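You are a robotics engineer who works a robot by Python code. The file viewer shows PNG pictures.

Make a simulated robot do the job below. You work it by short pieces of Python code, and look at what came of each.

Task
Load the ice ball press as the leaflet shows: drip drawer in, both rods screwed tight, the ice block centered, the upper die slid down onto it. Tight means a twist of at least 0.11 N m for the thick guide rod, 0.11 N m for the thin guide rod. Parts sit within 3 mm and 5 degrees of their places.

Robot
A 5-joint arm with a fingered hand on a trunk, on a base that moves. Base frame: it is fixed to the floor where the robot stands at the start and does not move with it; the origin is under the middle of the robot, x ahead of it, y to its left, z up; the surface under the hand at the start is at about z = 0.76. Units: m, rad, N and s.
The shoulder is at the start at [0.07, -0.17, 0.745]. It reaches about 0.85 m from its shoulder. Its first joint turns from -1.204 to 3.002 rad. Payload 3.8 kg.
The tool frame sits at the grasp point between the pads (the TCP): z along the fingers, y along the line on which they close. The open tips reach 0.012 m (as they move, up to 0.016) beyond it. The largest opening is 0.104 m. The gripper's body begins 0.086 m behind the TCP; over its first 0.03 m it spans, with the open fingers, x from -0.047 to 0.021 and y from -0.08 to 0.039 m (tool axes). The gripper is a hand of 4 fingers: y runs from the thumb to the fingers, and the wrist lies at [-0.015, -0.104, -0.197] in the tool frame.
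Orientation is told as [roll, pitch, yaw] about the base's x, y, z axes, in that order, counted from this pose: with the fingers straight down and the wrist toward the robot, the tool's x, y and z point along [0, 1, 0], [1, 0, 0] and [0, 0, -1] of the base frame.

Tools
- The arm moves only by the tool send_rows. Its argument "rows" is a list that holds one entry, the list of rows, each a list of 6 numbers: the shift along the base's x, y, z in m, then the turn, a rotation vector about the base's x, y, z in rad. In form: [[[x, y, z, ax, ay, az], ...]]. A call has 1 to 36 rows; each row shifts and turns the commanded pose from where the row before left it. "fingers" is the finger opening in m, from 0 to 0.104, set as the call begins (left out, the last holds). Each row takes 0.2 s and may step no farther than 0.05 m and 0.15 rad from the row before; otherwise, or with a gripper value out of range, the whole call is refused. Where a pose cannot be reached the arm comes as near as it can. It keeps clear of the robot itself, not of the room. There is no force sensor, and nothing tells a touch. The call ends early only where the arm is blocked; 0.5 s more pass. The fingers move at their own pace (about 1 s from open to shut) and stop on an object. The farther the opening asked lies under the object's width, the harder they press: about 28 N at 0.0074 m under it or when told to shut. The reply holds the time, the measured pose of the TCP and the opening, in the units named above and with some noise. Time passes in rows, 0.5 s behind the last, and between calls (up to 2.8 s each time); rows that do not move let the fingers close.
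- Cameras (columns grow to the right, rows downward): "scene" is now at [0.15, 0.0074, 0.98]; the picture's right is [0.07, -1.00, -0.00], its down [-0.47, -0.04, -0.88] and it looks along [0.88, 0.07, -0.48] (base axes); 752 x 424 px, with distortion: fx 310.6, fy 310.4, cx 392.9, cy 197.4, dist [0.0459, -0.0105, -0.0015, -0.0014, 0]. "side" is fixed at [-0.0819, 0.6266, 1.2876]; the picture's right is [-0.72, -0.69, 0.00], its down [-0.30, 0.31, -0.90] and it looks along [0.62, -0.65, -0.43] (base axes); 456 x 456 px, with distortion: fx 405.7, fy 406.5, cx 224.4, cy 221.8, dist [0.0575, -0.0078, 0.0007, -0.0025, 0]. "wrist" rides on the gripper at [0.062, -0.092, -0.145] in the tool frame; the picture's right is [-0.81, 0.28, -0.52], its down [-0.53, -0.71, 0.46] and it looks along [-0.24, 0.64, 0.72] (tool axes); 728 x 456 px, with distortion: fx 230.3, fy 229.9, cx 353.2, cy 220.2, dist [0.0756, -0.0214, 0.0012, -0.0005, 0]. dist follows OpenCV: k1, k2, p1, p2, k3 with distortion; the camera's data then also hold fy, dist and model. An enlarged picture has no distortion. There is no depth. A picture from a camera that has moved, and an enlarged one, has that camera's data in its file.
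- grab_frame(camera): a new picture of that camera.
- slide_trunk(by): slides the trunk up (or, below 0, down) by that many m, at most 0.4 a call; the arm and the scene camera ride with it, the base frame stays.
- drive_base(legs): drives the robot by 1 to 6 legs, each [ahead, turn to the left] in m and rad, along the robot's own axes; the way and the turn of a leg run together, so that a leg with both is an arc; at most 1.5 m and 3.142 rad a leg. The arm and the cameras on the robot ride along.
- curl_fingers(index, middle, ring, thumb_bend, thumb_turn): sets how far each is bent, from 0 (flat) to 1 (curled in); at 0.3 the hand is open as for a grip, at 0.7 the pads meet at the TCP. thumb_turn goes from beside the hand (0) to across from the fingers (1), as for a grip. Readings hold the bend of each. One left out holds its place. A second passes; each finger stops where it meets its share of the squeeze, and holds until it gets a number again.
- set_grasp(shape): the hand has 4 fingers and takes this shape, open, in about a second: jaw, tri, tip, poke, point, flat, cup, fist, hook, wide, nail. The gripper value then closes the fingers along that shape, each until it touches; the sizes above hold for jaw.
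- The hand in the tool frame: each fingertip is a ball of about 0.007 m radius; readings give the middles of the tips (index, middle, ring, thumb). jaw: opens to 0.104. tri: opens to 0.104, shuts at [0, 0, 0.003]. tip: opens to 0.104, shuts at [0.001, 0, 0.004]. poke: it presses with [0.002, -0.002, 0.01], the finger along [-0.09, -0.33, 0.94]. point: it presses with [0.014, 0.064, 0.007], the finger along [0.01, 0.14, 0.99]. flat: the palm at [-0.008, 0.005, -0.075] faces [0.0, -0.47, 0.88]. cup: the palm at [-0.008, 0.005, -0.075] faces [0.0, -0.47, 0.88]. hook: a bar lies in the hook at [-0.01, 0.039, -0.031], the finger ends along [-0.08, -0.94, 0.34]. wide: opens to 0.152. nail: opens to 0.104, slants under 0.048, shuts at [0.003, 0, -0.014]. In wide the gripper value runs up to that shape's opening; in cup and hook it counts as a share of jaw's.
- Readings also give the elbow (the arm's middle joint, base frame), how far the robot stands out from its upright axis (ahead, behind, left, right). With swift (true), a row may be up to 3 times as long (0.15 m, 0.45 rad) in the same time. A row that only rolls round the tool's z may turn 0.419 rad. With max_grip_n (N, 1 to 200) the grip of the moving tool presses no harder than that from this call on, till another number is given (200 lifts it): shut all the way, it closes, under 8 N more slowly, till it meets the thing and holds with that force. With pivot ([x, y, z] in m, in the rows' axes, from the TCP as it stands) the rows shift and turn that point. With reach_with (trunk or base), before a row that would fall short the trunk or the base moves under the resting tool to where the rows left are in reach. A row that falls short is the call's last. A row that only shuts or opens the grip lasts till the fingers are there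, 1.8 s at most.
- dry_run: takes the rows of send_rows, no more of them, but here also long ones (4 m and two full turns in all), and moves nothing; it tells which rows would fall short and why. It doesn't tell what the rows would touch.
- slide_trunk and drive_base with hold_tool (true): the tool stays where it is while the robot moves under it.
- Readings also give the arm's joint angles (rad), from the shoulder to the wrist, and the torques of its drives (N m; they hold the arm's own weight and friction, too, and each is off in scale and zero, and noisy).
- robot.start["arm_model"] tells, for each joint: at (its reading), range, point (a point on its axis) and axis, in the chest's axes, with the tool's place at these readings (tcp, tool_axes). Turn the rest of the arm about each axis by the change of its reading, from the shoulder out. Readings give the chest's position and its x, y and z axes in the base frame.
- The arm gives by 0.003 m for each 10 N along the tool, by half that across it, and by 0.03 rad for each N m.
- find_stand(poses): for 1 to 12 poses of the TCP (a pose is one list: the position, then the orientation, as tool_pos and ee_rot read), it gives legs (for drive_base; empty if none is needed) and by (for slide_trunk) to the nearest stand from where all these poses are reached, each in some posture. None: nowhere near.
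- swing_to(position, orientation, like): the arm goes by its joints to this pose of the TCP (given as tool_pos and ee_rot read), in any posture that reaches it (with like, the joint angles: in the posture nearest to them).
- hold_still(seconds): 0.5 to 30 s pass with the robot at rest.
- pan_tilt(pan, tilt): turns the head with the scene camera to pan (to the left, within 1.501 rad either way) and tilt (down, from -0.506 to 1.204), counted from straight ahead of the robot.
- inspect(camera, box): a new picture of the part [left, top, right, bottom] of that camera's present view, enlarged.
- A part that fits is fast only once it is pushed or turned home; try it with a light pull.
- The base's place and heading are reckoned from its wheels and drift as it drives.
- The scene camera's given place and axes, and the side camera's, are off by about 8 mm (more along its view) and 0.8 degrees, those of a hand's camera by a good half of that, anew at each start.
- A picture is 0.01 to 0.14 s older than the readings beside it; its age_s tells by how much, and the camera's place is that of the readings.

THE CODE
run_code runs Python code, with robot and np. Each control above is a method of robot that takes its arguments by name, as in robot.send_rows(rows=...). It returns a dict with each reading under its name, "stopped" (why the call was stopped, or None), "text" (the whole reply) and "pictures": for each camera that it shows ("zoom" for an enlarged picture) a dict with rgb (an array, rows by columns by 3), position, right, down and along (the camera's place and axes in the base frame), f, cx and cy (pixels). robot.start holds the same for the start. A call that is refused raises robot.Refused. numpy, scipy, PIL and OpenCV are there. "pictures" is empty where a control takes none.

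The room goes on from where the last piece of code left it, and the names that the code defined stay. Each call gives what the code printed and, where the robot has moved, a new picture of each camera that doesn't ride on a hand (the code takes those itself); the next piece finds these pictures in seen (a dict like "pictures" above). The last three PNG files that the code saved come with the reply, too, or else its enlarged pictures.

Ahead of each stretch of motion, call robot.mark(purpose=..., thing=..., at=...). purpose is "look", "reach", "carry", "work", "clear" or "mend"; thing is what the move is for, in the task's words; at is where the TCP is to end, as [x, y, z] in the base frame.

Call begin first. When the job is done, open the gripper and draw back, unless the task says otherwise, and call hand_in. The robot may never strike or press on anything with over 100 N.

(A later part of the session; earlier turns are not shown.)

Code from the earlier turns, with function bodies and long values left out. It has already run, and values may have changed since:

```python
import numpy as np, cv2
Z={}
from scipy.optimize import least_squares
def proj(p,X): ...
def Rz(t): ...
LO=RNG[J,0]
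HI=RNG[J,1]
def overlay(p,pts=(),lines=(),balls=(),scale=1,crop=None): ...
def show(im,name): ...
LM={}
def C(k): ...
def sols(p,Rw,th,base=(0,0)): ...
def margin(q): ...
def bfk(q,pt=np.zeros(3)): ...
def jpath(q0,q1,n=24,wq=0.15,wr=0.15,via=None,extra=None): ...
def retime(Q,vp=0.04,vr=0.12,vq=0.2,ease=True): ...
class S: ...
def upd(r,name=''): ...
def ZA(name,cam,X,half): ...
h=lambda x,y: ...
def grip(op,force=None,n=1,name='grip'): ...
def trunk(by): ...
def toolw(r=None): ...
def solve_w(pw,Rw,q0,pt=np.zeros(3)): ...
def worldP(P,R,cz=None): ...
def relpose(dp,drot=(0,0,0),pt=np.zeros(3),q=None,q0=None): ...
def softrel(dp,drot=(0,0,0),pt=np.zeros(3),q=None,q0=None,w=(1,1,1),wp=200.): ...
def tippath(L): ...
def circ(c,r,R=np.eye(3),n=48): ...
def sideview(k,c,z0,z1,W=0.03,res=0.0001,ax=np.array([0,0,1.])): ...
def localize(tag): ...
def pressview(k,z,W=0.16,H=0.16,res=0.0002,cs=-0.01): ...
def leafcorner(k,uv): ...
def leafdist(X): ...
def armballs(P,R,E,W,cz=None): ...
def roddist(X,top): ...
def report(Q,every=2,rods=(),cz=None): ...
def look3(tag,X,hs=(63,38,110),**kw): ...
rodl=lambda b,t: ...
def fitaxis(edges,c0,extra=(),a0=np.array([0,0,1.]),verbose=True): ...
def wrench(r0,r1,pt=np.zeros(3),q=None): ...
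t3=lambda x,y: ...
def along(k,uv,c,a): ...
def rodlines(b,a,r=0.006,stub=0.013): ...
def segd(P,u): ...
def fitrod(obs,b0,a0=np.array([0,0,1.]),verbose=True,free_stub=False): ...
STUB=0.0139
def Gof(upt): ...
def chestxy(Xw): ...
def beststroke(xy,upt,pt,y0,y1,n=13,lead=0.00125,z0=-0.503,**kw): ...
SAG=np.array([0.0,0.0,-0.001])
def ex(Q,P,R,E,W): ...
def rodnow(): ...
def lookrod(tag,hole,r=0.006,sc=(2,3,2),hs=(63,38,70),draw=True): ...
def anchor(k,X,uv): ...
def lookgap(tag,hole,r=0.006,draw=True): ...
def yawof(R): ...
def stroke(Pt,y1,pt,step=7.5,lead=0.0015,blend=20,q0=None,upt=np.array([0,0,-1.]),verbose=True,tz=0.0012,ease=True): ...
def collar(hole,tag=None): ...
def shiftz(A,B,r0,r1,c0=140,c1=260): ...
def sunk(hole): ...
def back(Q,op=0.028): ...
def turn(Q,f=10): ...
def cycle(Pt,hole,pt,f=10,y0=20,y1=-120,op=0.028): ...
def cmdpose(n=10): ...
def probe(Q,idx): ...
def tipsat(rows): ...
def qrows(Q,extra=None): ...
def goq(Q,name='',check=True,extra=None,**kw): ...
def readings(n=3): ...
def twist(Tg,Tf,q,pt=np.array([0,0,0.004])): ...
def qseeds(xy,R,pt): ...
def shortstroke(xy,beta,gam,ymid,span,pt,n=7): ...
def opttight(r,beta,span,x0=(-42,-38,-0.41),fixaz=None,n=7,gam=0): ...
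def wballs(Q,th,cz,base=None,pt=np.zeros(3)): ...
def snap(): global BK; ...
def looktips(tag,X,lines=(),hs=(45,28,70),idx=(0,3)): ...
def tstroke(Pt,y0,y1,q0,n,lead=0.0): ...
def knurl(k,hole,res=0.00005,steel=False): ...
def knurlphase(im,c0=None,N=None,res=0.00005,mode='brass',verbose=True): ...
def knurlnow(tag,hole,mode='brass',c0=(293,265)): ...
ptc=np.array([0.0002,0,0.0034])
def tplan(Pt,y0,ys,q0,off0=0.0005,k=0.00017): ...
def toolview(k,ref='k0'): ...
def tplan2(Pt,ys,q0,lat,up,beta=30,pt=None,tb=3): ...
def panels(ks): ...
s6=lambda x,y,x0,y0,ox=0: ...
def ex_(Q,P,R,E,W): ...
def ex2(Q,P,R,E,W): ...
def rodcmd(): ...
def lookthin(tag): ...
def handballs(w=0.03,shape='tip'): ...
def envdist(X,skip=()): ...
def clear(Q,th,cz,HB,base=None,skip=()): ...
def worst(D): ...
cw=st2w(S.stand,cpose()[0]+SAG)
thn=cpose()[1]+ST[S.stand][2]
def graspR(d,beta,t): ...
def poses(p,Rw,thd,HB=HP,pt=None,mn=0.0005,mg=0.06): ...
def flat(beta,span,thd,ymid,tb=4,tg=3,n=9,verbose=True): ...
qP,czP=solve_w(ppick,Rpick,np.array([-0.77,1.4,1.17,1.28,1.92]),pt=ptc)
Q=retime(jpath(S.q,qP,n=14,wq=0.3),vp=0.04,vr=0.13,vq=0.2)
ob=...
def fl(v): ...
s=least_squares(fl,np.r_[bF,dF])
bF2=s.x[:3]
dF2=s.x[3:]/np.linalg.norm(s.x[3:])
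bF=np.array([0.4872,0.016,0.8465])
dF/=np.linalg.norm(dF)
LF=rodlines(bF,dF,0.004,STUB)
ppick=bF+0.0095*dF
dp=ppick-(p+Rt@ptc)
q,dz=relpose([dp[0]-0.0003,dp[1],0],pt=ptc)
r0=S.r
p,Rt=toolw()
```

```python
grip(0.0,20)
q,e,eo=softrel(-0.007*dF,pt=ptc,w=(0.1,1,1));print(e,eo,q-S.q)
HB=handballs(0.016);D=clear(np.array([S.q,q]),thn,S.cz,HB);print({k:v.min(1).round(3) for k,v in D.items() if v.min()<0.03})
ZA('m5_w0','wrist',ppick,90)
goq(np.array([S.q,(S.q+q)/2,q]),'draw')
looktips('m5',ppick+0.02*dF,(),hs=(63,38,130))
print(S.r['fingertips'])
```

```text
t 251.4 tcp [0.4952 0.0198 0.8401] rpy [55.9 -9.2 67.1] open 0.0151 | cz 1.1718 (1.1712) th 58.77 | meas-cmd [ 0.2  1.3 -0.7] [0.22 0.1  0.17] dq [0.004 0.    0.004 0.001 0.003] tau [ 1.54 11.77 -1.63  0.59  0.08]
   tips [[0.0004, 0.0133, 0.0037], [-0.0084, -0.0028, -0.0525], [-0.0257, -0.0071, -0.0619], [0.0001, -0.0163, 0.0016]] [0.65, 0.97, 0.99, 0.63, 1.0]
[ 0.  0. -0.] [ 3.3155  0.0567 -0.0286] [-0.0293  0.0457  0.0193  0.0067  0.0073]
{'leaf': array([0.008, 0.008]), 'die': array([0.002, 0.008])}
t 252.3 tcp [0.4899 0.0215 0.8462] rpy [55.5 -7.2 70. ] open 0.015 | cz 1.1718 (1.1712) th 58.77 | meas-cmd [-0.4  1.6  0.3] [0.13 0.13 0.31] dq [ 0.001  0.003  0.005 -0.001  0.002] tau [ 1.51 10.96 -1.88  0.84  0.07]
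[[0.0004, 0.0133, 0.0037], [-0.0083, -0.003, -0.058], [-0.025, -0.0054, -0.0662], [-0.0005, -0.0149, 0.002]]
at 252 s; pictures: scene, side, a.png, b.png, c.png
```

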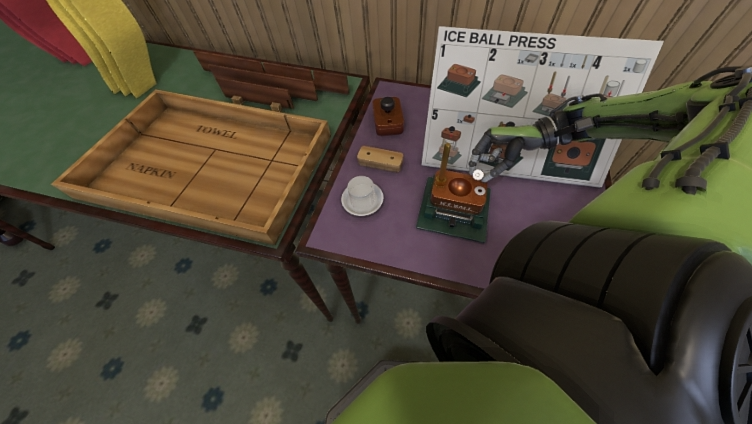

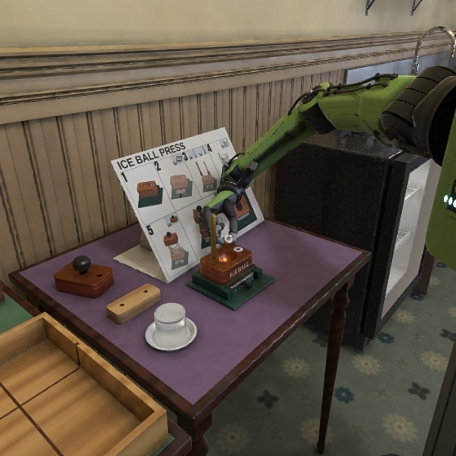

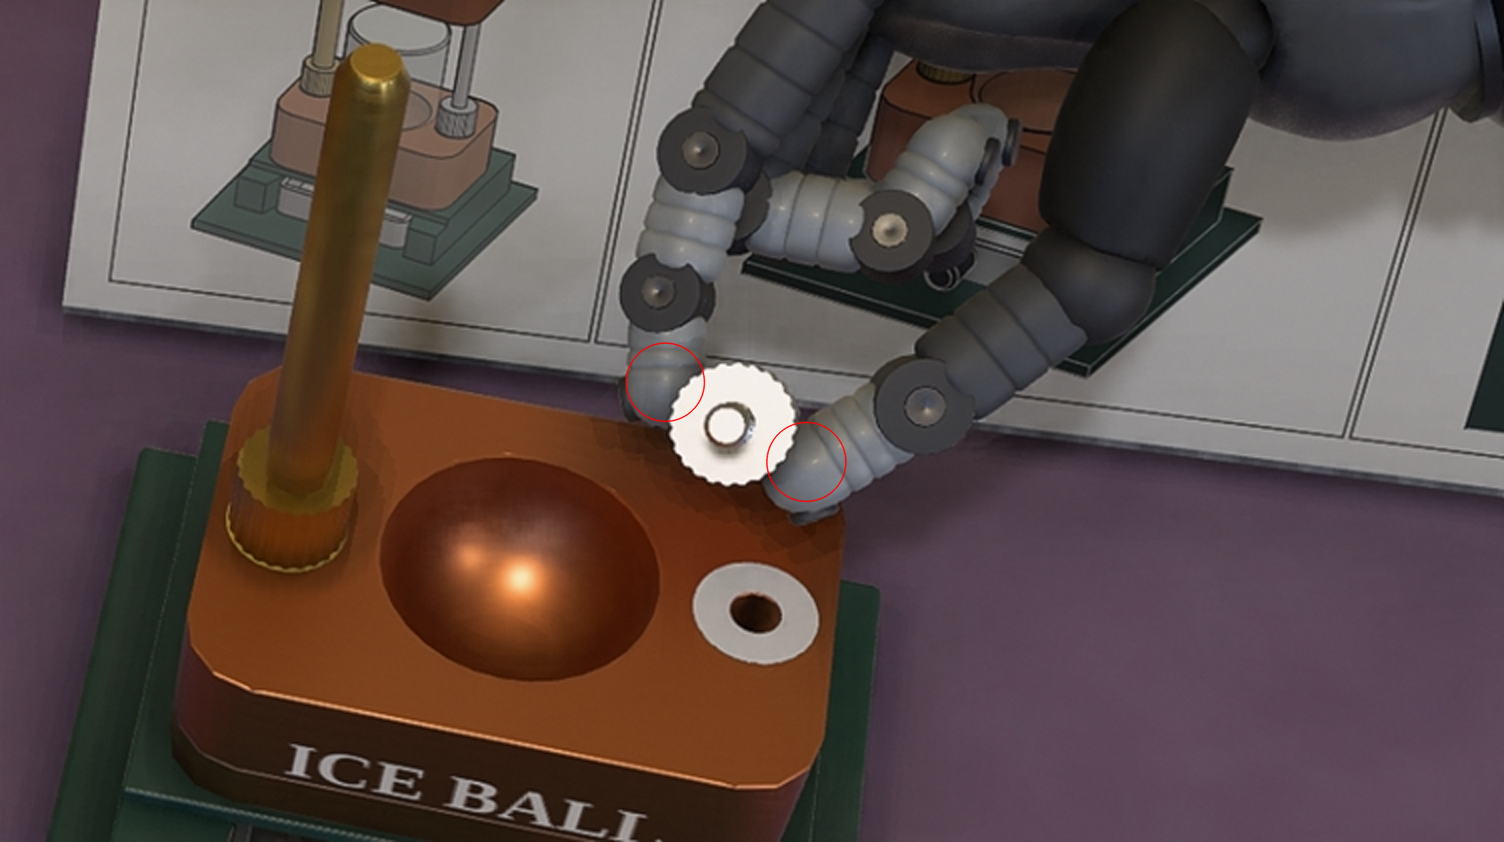

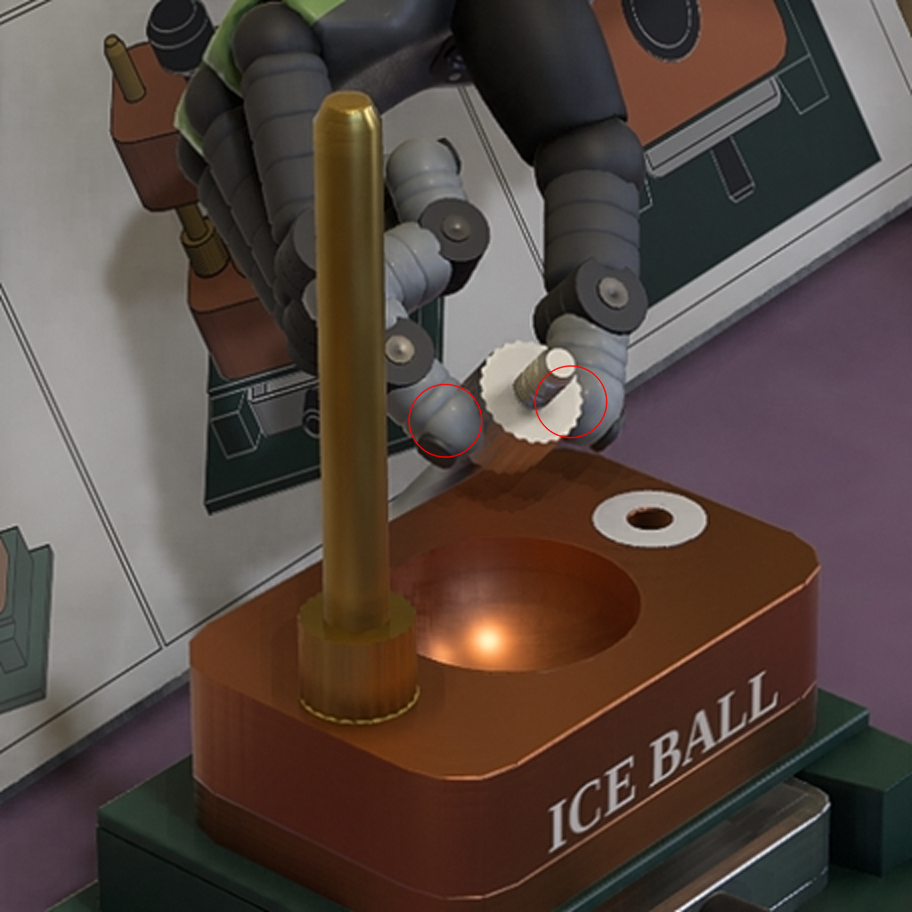

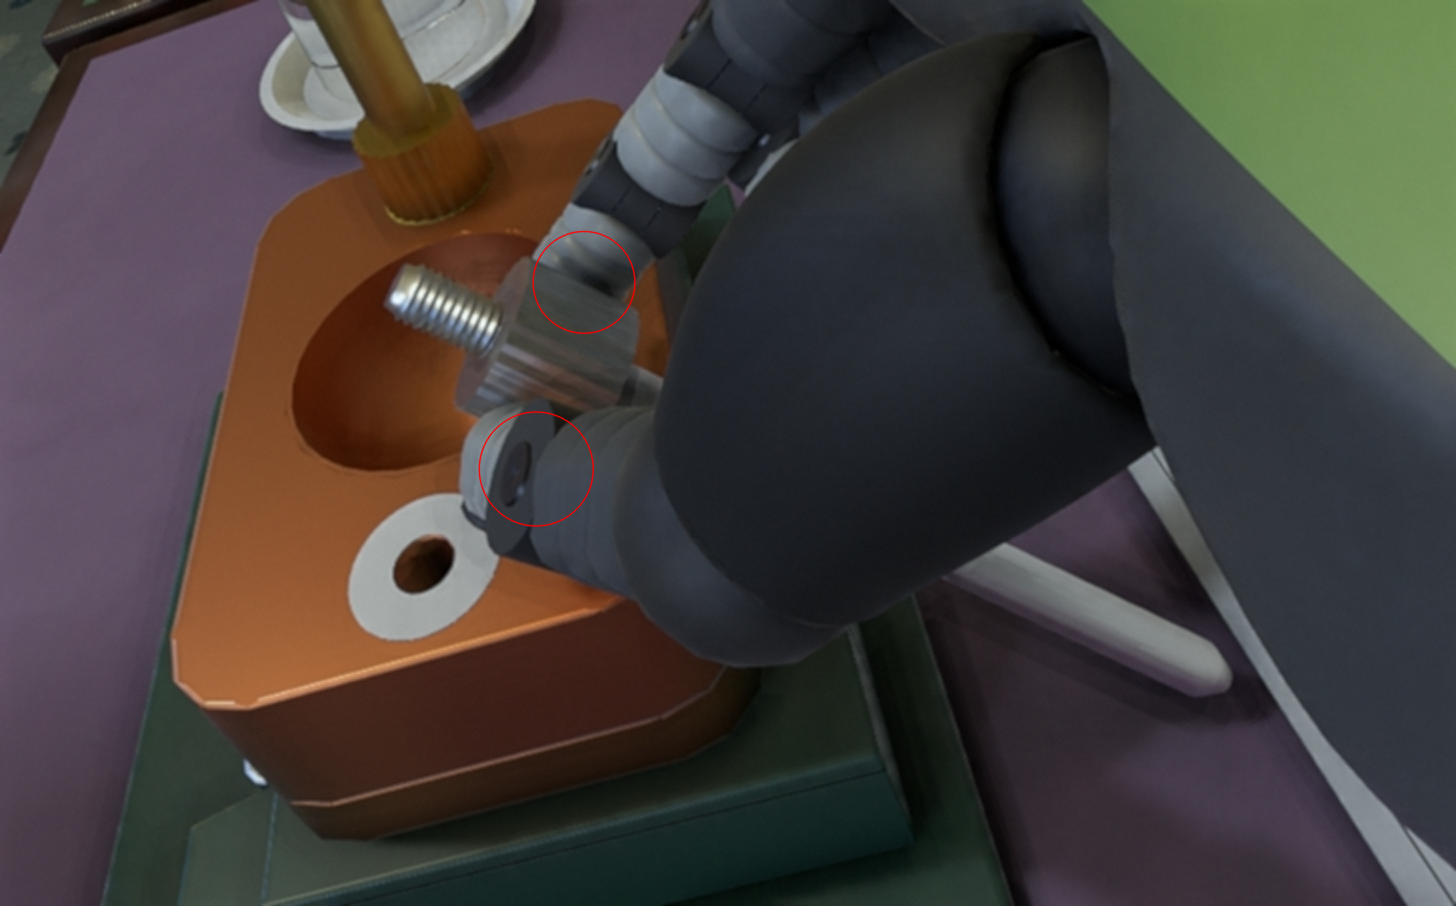

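```python
dT=np.array([np.sin(np.radians(-81)),0,-np.cos(np.radians(-81))]);bT=ptc-0.0105*dT
HB=handballs(0.016)
def rodballs(bT,dT): return np.array([np.r_[bT+s*dT,r] for s,r in((-0.011,0.004),(0.008,0.0125),(0.04,0.004),(0.065,0.004),(0.09,0.004),(0.115,0.004))])
for y in(135,142,150,158,165):
    Rw=Rz(np.radians(y))@Gof(dT)
    for q,cz in sols(LM['white']+[0,0,0.0037]-Rw@bT-SAG,Rw,thn,cw[:2]):
        if cz>1.0:
            D=clear(q,thn,cz,HB);print(y,q.round(2),'cz %.3f'%cz,'margin %.2f'%margin(q),{k:(round(float(v.min()),3),int(v.argmin())) for k,v in D.items() if v.min()<0.03})
print(S.q)
```

```text
135 [-0.66  0.73  1.16  1.07 -0.92] cz 1.342 margin 0.49 {'table': (0.017, 17), 'die': (0.007, 4)}
142 [-0.72  0.83  1.22  1.12 -0.88] cz 1.311 margin 0.43 {'table': (0.017, 17), 'die': (0.007, 4)}
150 [-0.77  0.95  1.25  1.2  -0.85] cz 1.280 margin 0.38 {'table': (0.017, 17), 'die': (0.007, 4)}
158 [-0.81  1.06  1.25  1.3  -0.83] cz 1.251 margin 0.34 {'table': (0.017, 17), 'die': (0.007, 4)}
165 [-0.84  1.16  1.25  1.39 -0.81] cz 1.226 margin 0.31 {'table': (0.017, 17), 'die': (0.007, 4)}
[-0.7831  1.4436  1.1746  1.284   1.9387]
at 252 s; pictures: none, as the robot has not moved
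```

```python
qJ,czJ=solve_w(LM['white']+[0,0,0.0037],Rz(np.radians(142))@Gof(dT),np.array([-0.72,0.83,1.22,1.12,-0.88]),pt=bT);czh=czJ+0.024;print(czJ,czh-S.cz)
HBR=np.vstack([HB,rodballs(bT,dT)])
def ex3(Q,P,R,E,W):
    D=clear(Q[1:-1],thn,czh,HBR,skip=('ice','stand','plate'));n=len(Q)-2;lim=np.minimum(0.035,0.011+0.012*np.arange(n)[::-1])[:,None]
    return 3*np.concatenate([np.maximum(0,(lim if k in('die','roof') else 0.035)-v).max(1) for k,v in D.items()])
Qp=jpath(S.q,qJ,n=16,wq=0.25,extra=ex3)
Q=retime(Qp,vp=0.03,vr=0.12,vq=0.16);D=clear(Q,thn,czh,HBR)
P,R,_,E,W=bfk(Q);Pw,Rw=worldP(P,R,czh)
for i in range(len(Q)):print(i,Pw[i],'rod',(Rw[i]@dT).round(2),Q[i].round(2),{k:round(float(v[i].min()),3) for k,v in D.items() if v[i].min()<0.05})
```

```text
1.311250131599446 0.16344178988370417
0 [0.4923 0.014  1.0083] rod [ 0.68 -0.16 -0.72] [-0.78  1.44  1.17  1.28  1.94] {}
1 [0.492  0.0133 1.0041] rod [ 0.71 -0.13 -0.69] [-0.78  1.43  1.18  1.28  1.88] {}
2 [0.4915 0.0121 0.9957] rod [ 0.78 -0.07 -0.62] [-0.77  1.41  1.18  1.27  1.75] {}
3 [0.4909 0.0111 0.9872] rod [ 0.84 -0.02 -0.54] [-0.77  1.39  1.18  1.26  1.62] {}
4 [0.4904 0.0103 0.9787] rod [ 0.89  0.03 -0.45] [-0.76  1.36  1.19  1.25  1.49] {}
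5 [0.4898 0.0097 0.9703] rod [ 0.93  0.07 -0.35] [-0.76  1.34  1.19  1.25  1.36] {}
6 [0.4892 0.0092 0.9619] rod [ 0.96  0.11 -0.24] [-0.75  1.32  1.19  1.24  1.23] {}
7 [0.4886 0.0088 0.9537] rod [ 0.98  0.13 -0.13] [-0.75  1.29  1.2   1.23  1.1 ] {}
8 [0.4879 0.0085 0.9456] rod [ 0.99  0.16 -0.02] [-0.75  1.26  1.2   1.23  0.97] {}
9 [0.487  0.0083 0.9378] rod [0.98 0.17 0.09] [-0.75  1.24  1.21  1.22  0.84] {}
10 [0.4861 0.0081 0.9303] rod [0.96 0.18 0.21] [-0.74  1.21  1.21  1.22  0.7 ] {}
11 [0.4851 0.008  0.9231] rod [0.93 0.18 0.32] [-0.74  1.18  1.21  1.21  0.57] {}
12 [0.4838 0.0078 0.9162] rod [0.89 0.17 0.43] [-0.74  1.15  1.22  1.2   0.43] {}
13 [0.4825 0.0076 0.9098] rod [0.83 0.16 0.53] [-0.74  1.12  1.22  1.2   0.29] {}
14 [0.4809 0.0073 0.9038] rod [0.76 0.14 0.63] [-0.74  1.09  1.22  1.19  0.16] {}
15 [0.4791 0.0071 0.8982] rod [0.69 0.12 0.72] [-0.74  1.06  1.22  1.18  0.02] {}
16 [0.4771 0.0067 0.8929] rod [0.6  0.1  0.79] [-0.74  1.03  1.22  1.18 -0.12] {'die': 0.044}
17 [0.4749 0.0065 0.8884] rod [0.5  0.07 0.86] [-0.74  1.    1.23  1.17 -0.25] {'die': 0.038}
18 [0.4724 0.0058 0.8836] rod [0.4  0.05 0.92] [-0.73  0.96  1.22  1.16 -0.39] {'die': 0.032}
19 [0.4693 0.0045 0.8778] rod [0.29 0.03 0.96] [-0.73  0.93  1.22  1.15 -0.53] {'die': 0.026}
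20 [0.466  0.0033 0.8726] rod [0.18 0.01 0.98] [-0.73  0.89  1.22  1.14 -0.67] {'die': 0.02}
21 [0.4623 0.0023 0.8678] rod [0.06 0.   1.  ] [-0.72  0.85  1.22  1.13 -0.81] {'table': 0.045, 'die': 0.016}
22 [0.4604 0.0018 0.8654] rod [0. 0. 1.] [-0.72  0.83  1.21  1.12 -0.88] {'table': 0.041, 'roof': 0.05, 'die': 0.013}
at 252 s; pictures: none, as the robot has not moved
```

```python
robot.mark(purpose='mend',thing='thin guide rod (stand it in the white hole)',at=[0.460,0.002,0.842])
trunk(czh-S.cz)
p,Rt=toolw();ZA('m6_w','wrist',p+Rt@(bT+0.03*dT),130)
show(cv2.resize(np.hstack([toolview('m5_w','m6_w'),toolview('m6_w','m6_w')]),None,fx=1.3,fy=1.3),'a.png');print(S.r['fingertips'])
```

```text
t 254.8 tcp [0.489  0.0213 1.0089] rpy [55.6 -7.2 69.9] open 0.0147 | cz 1.3353 (1.3337) th 58.77 | meas-cmd [-1.3  1.4 -0.4] [0.17 0.24 0.21] dq [0.001 0.001 0.003 0.001 0.   ] tau [ 2.64 11.97 -1.99  0.78  0.13]
[[0.0004, 0.0133, 0.0037], [-0.0083, -0.003, -0.058], [-0.025, -0.0054, -0.0662], [-0.0005, -0.0149, 0.002]]
at 255 s; pictures: scene, side, a.png
```

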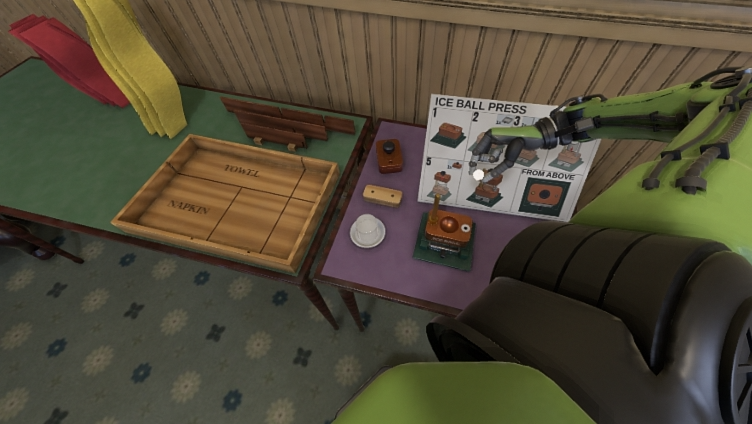

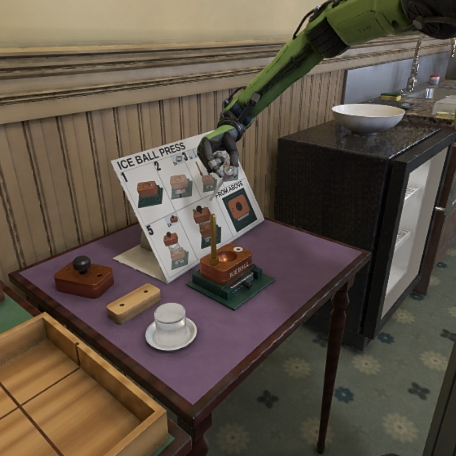

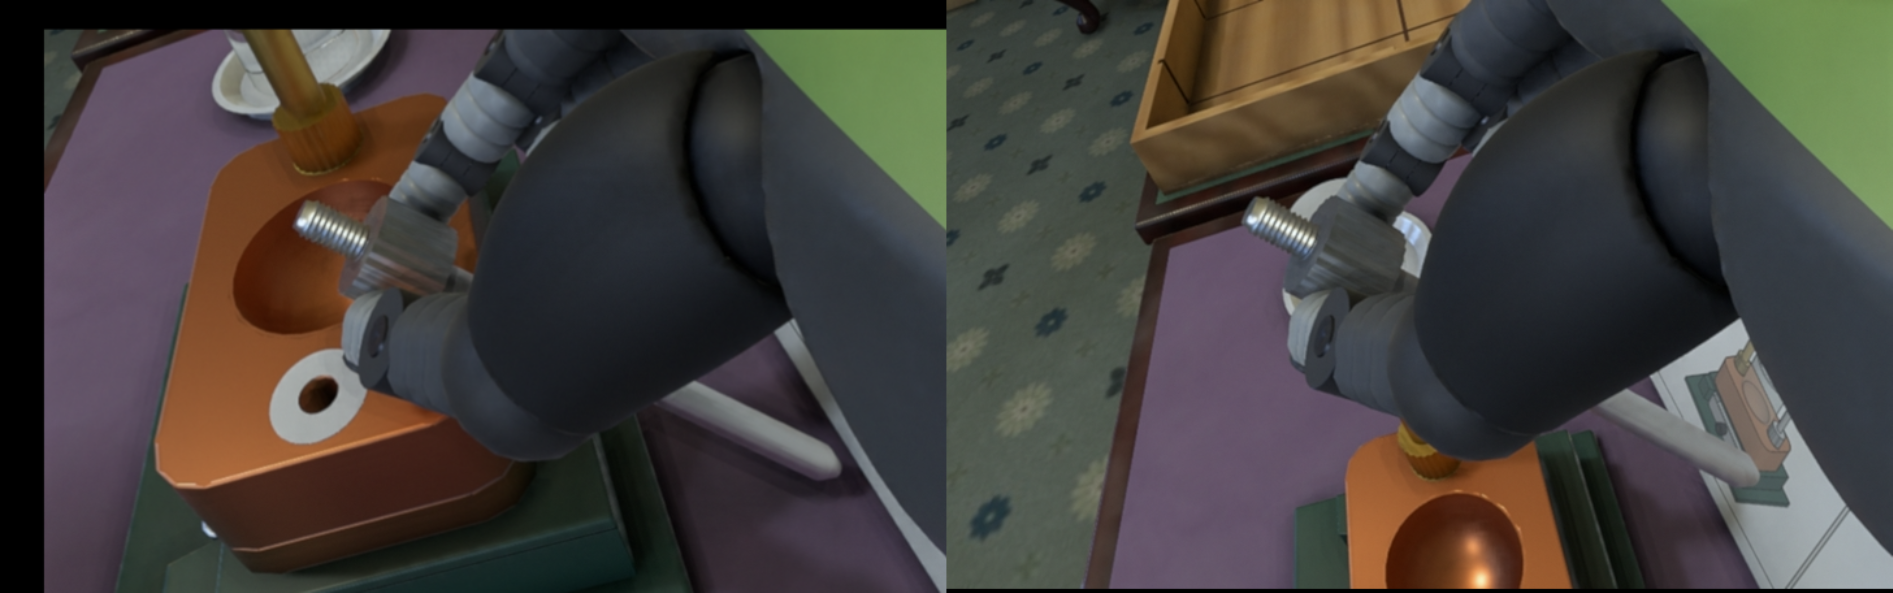

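```python
p,Rt=toolw();X=p+Rt@(bT+0.05*dT)
ZA('m6_sd','side',X,45);ZA('m6_sc','scene',p,45)
Lr=rodlines(p+Rt@bT,Rt@dT,0.004,STUB)
for s_,n in(('_sc','a.png'),('_sd','b.png'),('_w','c.png')):show(overlay(C('m6'+s_),scale=2,lines=Lr),n)
```

```text
at 255 s; pictures: a.png, b.png, c.png
```

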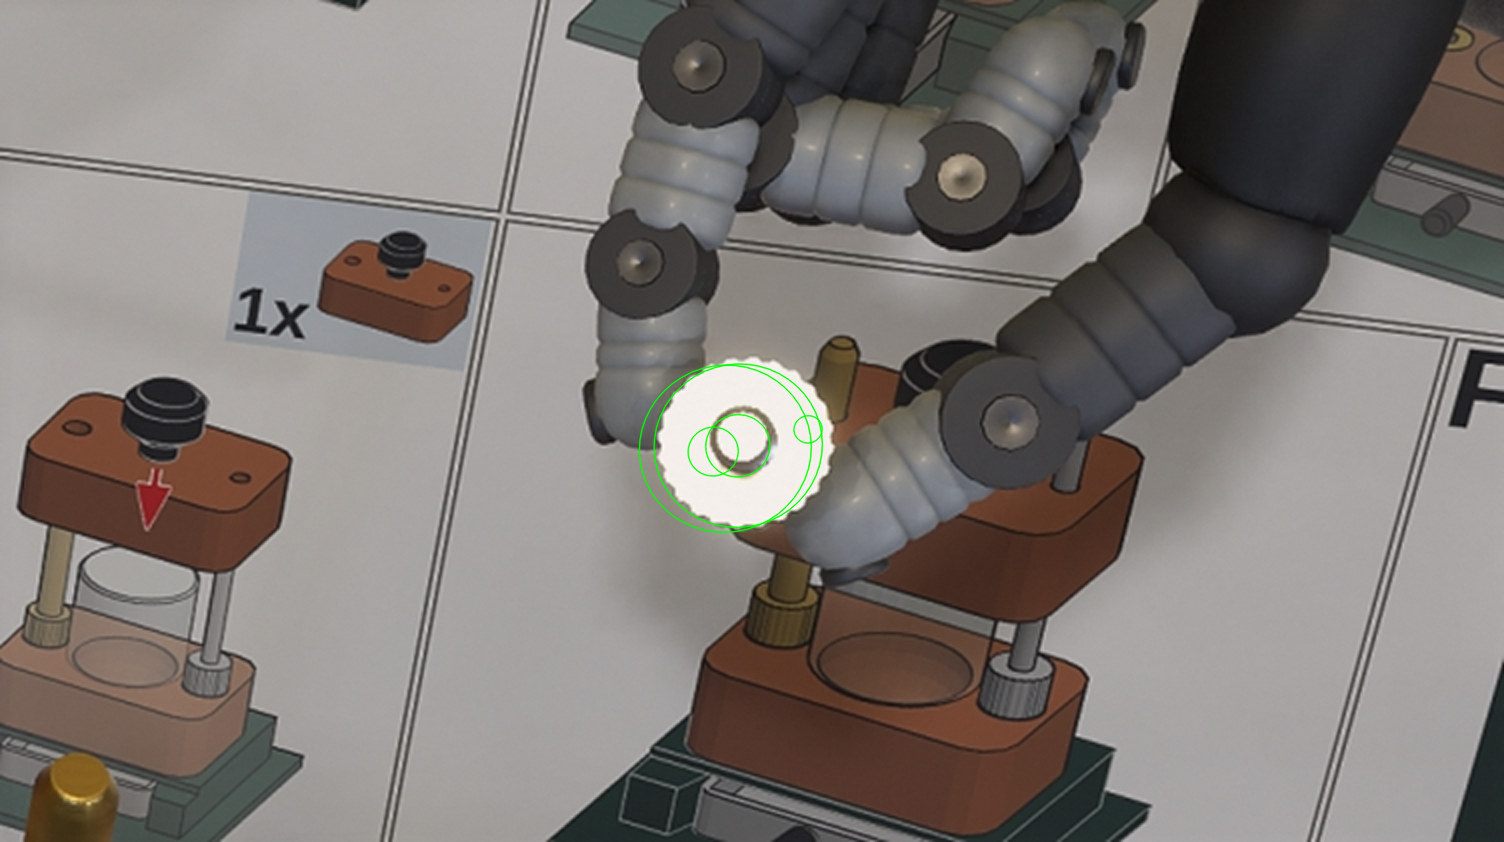

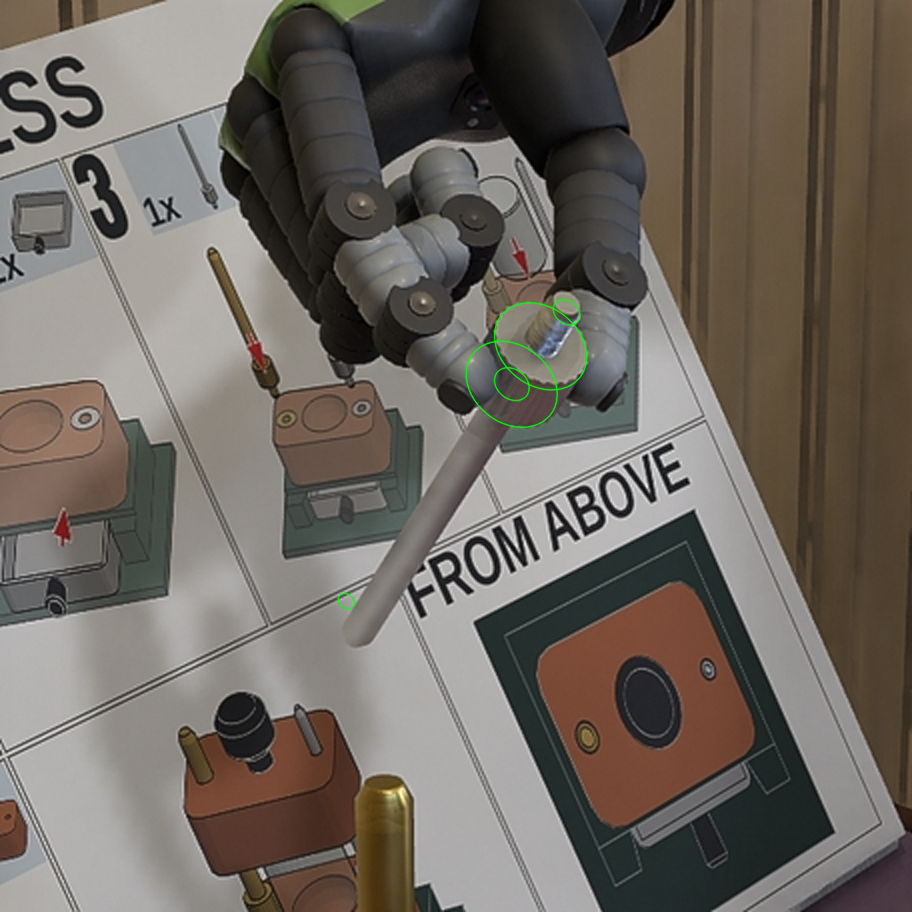

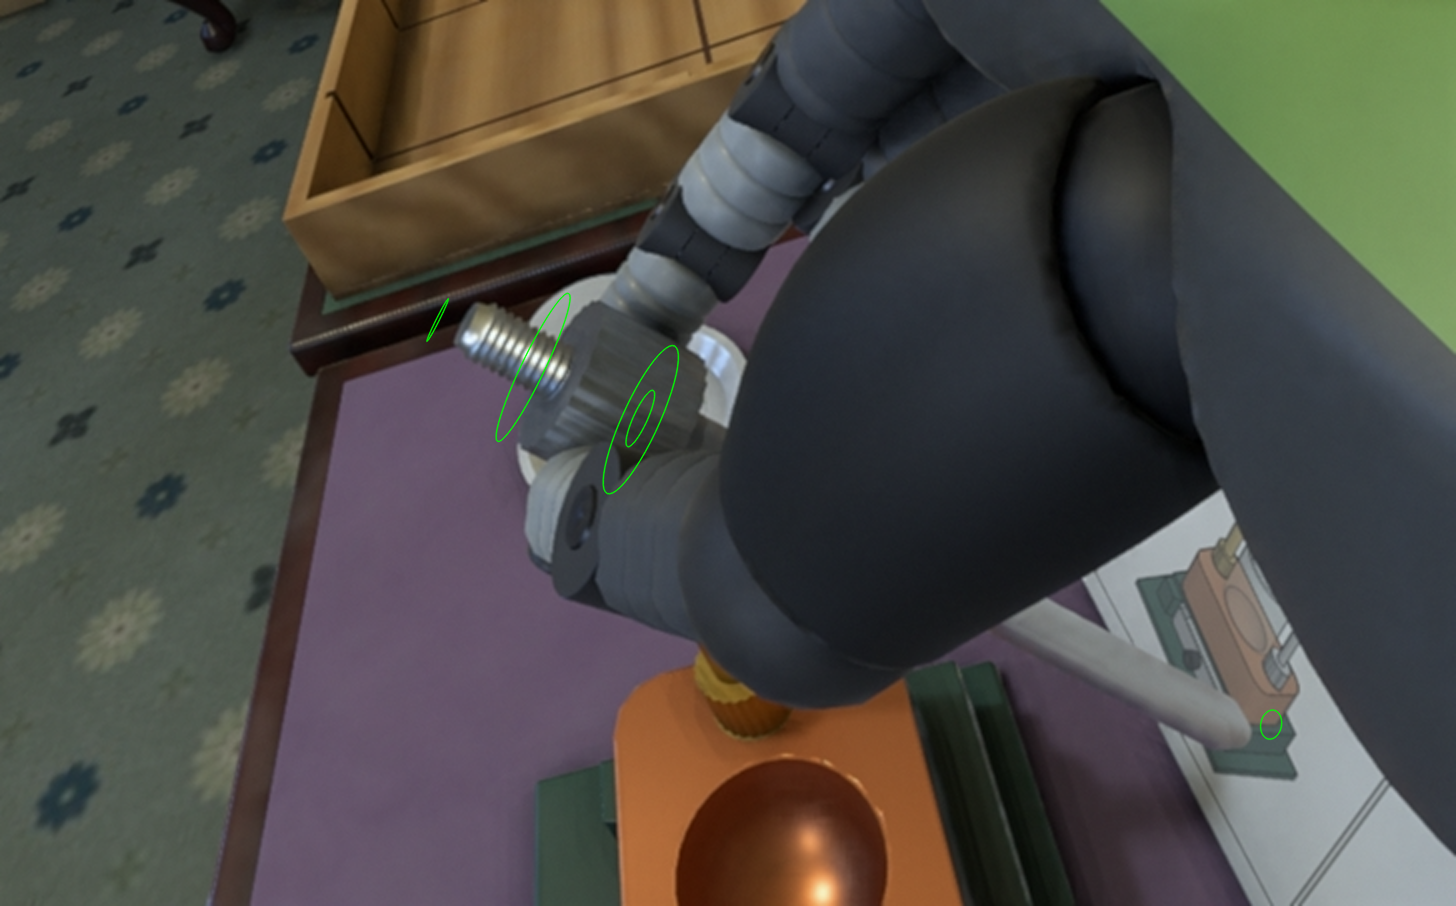

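```python
def inhand(ob):
    p,Rt=toolw();b,a=fitrod(ob,p+Rt@bT,None) if False else (None,None)
    def f(v):
        d=v[3:]/np.linalg.norm(v[3:]);return np.r_[np.concatenate([(proj(C(k),v[:3]+s*d)[0]-uv)*0.35 for k,uv,s in ob]),np.linalg.norm(v[3:])-1]
    s=least_squares(f,np.r_[p+Rt@bT,Rt@dT]);b=s.x[:3];d=s.x[3:]/np.linalg.norm(s.x[3:]);dt=Rt.T@d
    print('res',s.fun.round(1),'b',(Rt.T@(b-p)*1000).round(1),'d',dt.round(3),'beta %.1f'%np.degrees(np.arctan2(dt[0],-dt[2])));return b,d
b,d=inhand([('m6_sd',h(541,345),0),('m6_sd',h(566,304),-STUB),('m6_sd',h(353,638),0.118),('m6_sc',h(744,442),0),('m6_sc',h(741,437),-STUB),('m6_w',h(466,325),-STUB),('m6_w',h(1245,732),0.118)])
grip(0.0,200)
ZA('m7_sd','side',X,45)
upd(robot.hold_still(seconds=1.0),'still');ZA('m8_sd','side',X,45)
show(np.hstack([cv2.resize(Z[k]['rgb'][120:340,150:330],None,fx=3,fy=3,interpolation=cv2.INTER_CUBIC) for k in('m6_sd','m7_sd','m8_sd')]),'a.png')
```

```text
res [-0.6 -0.1 -0.5  0.3 -1.1 -0.2  0.1 -0.4 -0.1 -0.3 -0.9  0.7 -0.3  0.7  0. ] b [ 7.9 -1.3  2.6] d [-0.997  0.017 -0.071] beta -85.9
t 255.4 tcp [0.4889 0.0214 1.0094] rpy [55.5 -7.1 69.8] open 0.0137 | cz 1.3353 (1.3338) th 58.77 | meas-cmd [-1.4  1.5  0.1] [0.02 0.17 0.13] dq [0.001 0.001 0.003 0.001 0.002] tau [ 2.42 11.97 -1.77  0.73  0.06]
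   tips [[0.0011, 0.0131, 0.0046], [-0.0081, -0.0021, -0.0587], [-0.025, -0.0054, -0.0662], [-0.0005, -0.0149, 0.002]] [0.65, 1.0, 1.0, 0.63, 1.0]
at 256 s; pictures: scene, side, a.png
```

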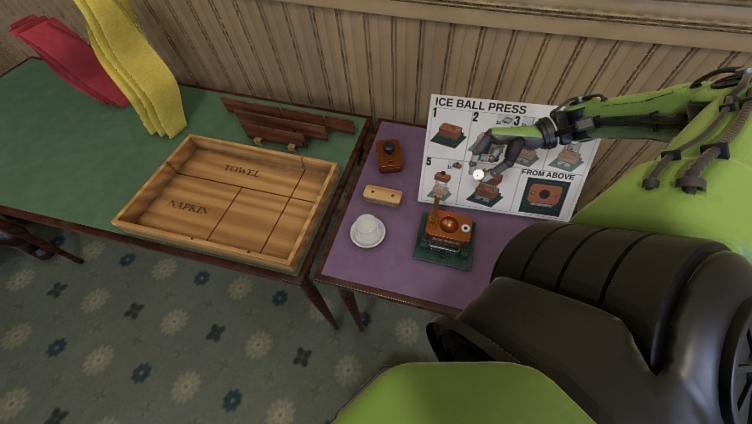

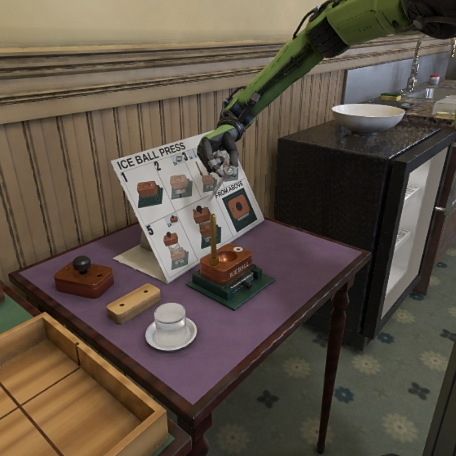

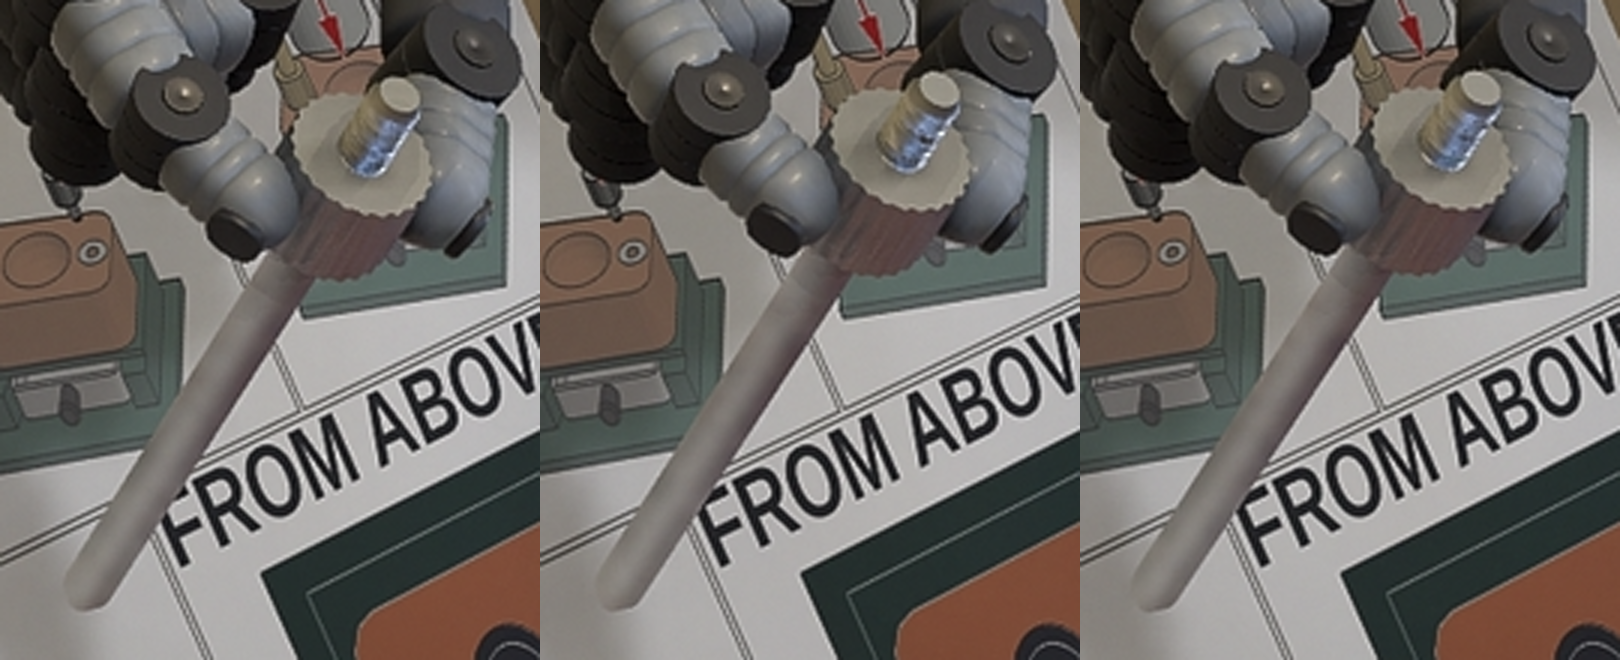

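```python
dT=np.array([-0.997,0.017,-0.071]);dT/=np.linalg.norm(dT);bT=np.array([0.0079,-0.0008,0.003])
HBR=np.vstack([HB,rodballs(bT,dT)])
dTi=np.array([np.sin(np.radians(-85)),0.017,-np.cos(np.radians(-85))]);dTi/=np.linalg.norm(dTi)
def tauy(R): return np.einsum('ni,ni->n',np.cross(R@dT,[0,0,-1.]),R[:,:,1])
print(tauy(bfk(Q)[1]).round(2))
S.cz=1.3342;czh=S.cz
for y in(135,142,150):
    qJ,czJ=solve_w(LM['white']+[0,0,0.0037-STUB],Rz(np.radians(y))@Gof(dTi),np.array([-0.72,0.83,1.22,1.12,-0.88]),pt=bT-STUB*dT);print(y,qJ.round(2),czJ,worst(clear(qJ,thn,czJ,HB)))
qJ,czJ=solve_w(LM['white']+[0,0,0.0037-STUB],Rz(np.radians(142))@Gof(dTi),np.array([-0.72,0.83,1.22,1.12,-0.88]),pt=bT-STUB*dT)
def ex4(Q,P,R,E,W): return np.r_[ex3(Q,P,R,E,W),1.0*np.maximum(0,np.abs(tauy(R[1:-1]))-0.68),3*np.maximum(0,0.06-np.minimum(Q-LO,HI-Q)).ravel()]
best=[]
for sg in(1,-1):
    s_=np.linspace(0,1,17)[:,None];via=S.q+(qJ-S.q)*s_+sg*np.sin(np.pi*s_)*np.array([0.3,-0.3,0.5,-0.9,0])*0.8
    Qp=jpath(S.q,qJ,n=16,wq=0.25,extra=ex4,via=via);Q=retime(Qp,vp=0.03,vr=0.12,vq=0.16);D=clear(Q,thn,czh,HBR);P,R,_,E,W=bfk(Q);Pw,Rw=worldP(P,R,czh)
    print(sg,len(Q),'tau',tauy(R).round(2),{k:round(float(v.min()),3) for k,v in D.items()},'path',Pw[::3].round(2).tolist());best.append(Q)
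```

```text
[0.62 0.64 0.69 0.73 0.76 0.78 0.8  0.8  0.8  0.79 0.77 0.74 0.71 0.66 0.61 0.55 0.49 0.42 0.35 0.28 0.2  0.12 0.09]
135 [-0.62  0.7   1.1   1.16 -0.95] 1.333806099390252 (0.0007, 'table', 17)
142 [-0.68  0.8   1.17  1.2  -0.91] 1.3025877751203834 (0.0007, 'table', 17)
150 [-0.74  0.92  1.21  1.27 -0.87] 1.270131982107503 (0.0007, 'table', 17)
1 24 tau [0.62 0.63 0.66 0.67 0.68 0.68 0.68 0.68 0.68 0.68 0.67 0.65 0.63 0.59 0.55 0.51 0.45 0.39 0.33 0.26 0.19 0.12 0.05 0.02] {'table': 0.032, 'leaf': 0.071, 'plate': 0.081, 'roof': 0.057, 'die': 0.021, 'thick': 0.044, 'ice': 0.213, 'stand': 0.203} path [[0.49, 0.01, 1.01], [0.48, 0.01, 0.99], [0.47, 0.02, 0.97], [0.47, 0.02, 0.95], [0.47, 0.02, 0.92], [0.47, 0.01, 0.9], [0.47, 0.01, 0.89], [0.46, 0.01, 0.88]]
-1 24 tau [0.62 0.63 0.66 0.67 0.68 0.68 0.68 0.68 0.68 0.68 0.67 0.65 0.63 0.59 0.55 0.51 0.45 0.39 0.33 0.26 0.19 0.12 0.05 0.02] {'table': 0.032, 'leaf': 0.071, 'plate': 0.081, 'roof': 0.057, 'die': 0.021, 'thick': 0.044, 'ice': 0.213, 'stand': 0.203} path [[0.49, 0.01, 1.01], [0.48, 0.01, 0.99], [0.47, 0.02, 0.97], [0.47, 0.02, 0.95], [0.47, 0.02, 0.92], [0.47, 0.01, 0.9], [0.47, 0.01, 0.89], [0.46, 0.01, 0.88]]
at 256 s; pictures: none, as the robot has not moved
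```

```python
Q=best[0];goq(Q,'upright');print(S.r['fingertips'])
p,Rt=toolw();b=p+Rt@bT;Lr=rodlines(b,Rt@dT,0.004,STUB)+[circ(LM['white'],0.0109)]
ZA('m9_sd','side',b+[0,0,0.035],38);ZA('m9_sc','scene',b+[0,0,0.02],50);ZA('m9_w','wrist',b+[0,0,0.0],130)
for s_,n,k in(('_sc','a.png',2),('_sd','b.png',3),('_w','c.png',2)):show(overlay(C('m9'+s_),scale=k,lines=Lr),n)
```

```text
t 261.7 tcp [0.458  0.009  0.8721] rpy [-84.5  -0.9 142.7] open 0.0135 | cz 1.3342 (1.3349) th 58.77 | meas-cmd [-0.7  0.2  1.1] [-0.42  0.25  0.12] dq [-0.005  0.003  0.015 -0.015 -0.   ] tau [-4.29  9.74  0.92  0.95  0.11]
[[0.0011, 0.0131, 0.0046], [-0.0081, -0.0021, -0.0587], [-0.025, -0.0054, -0.0662], [0.0013, -0.0149, 0.0023]]
at 262 s; pictures: scene, side, a.png, b.png, c.png
```

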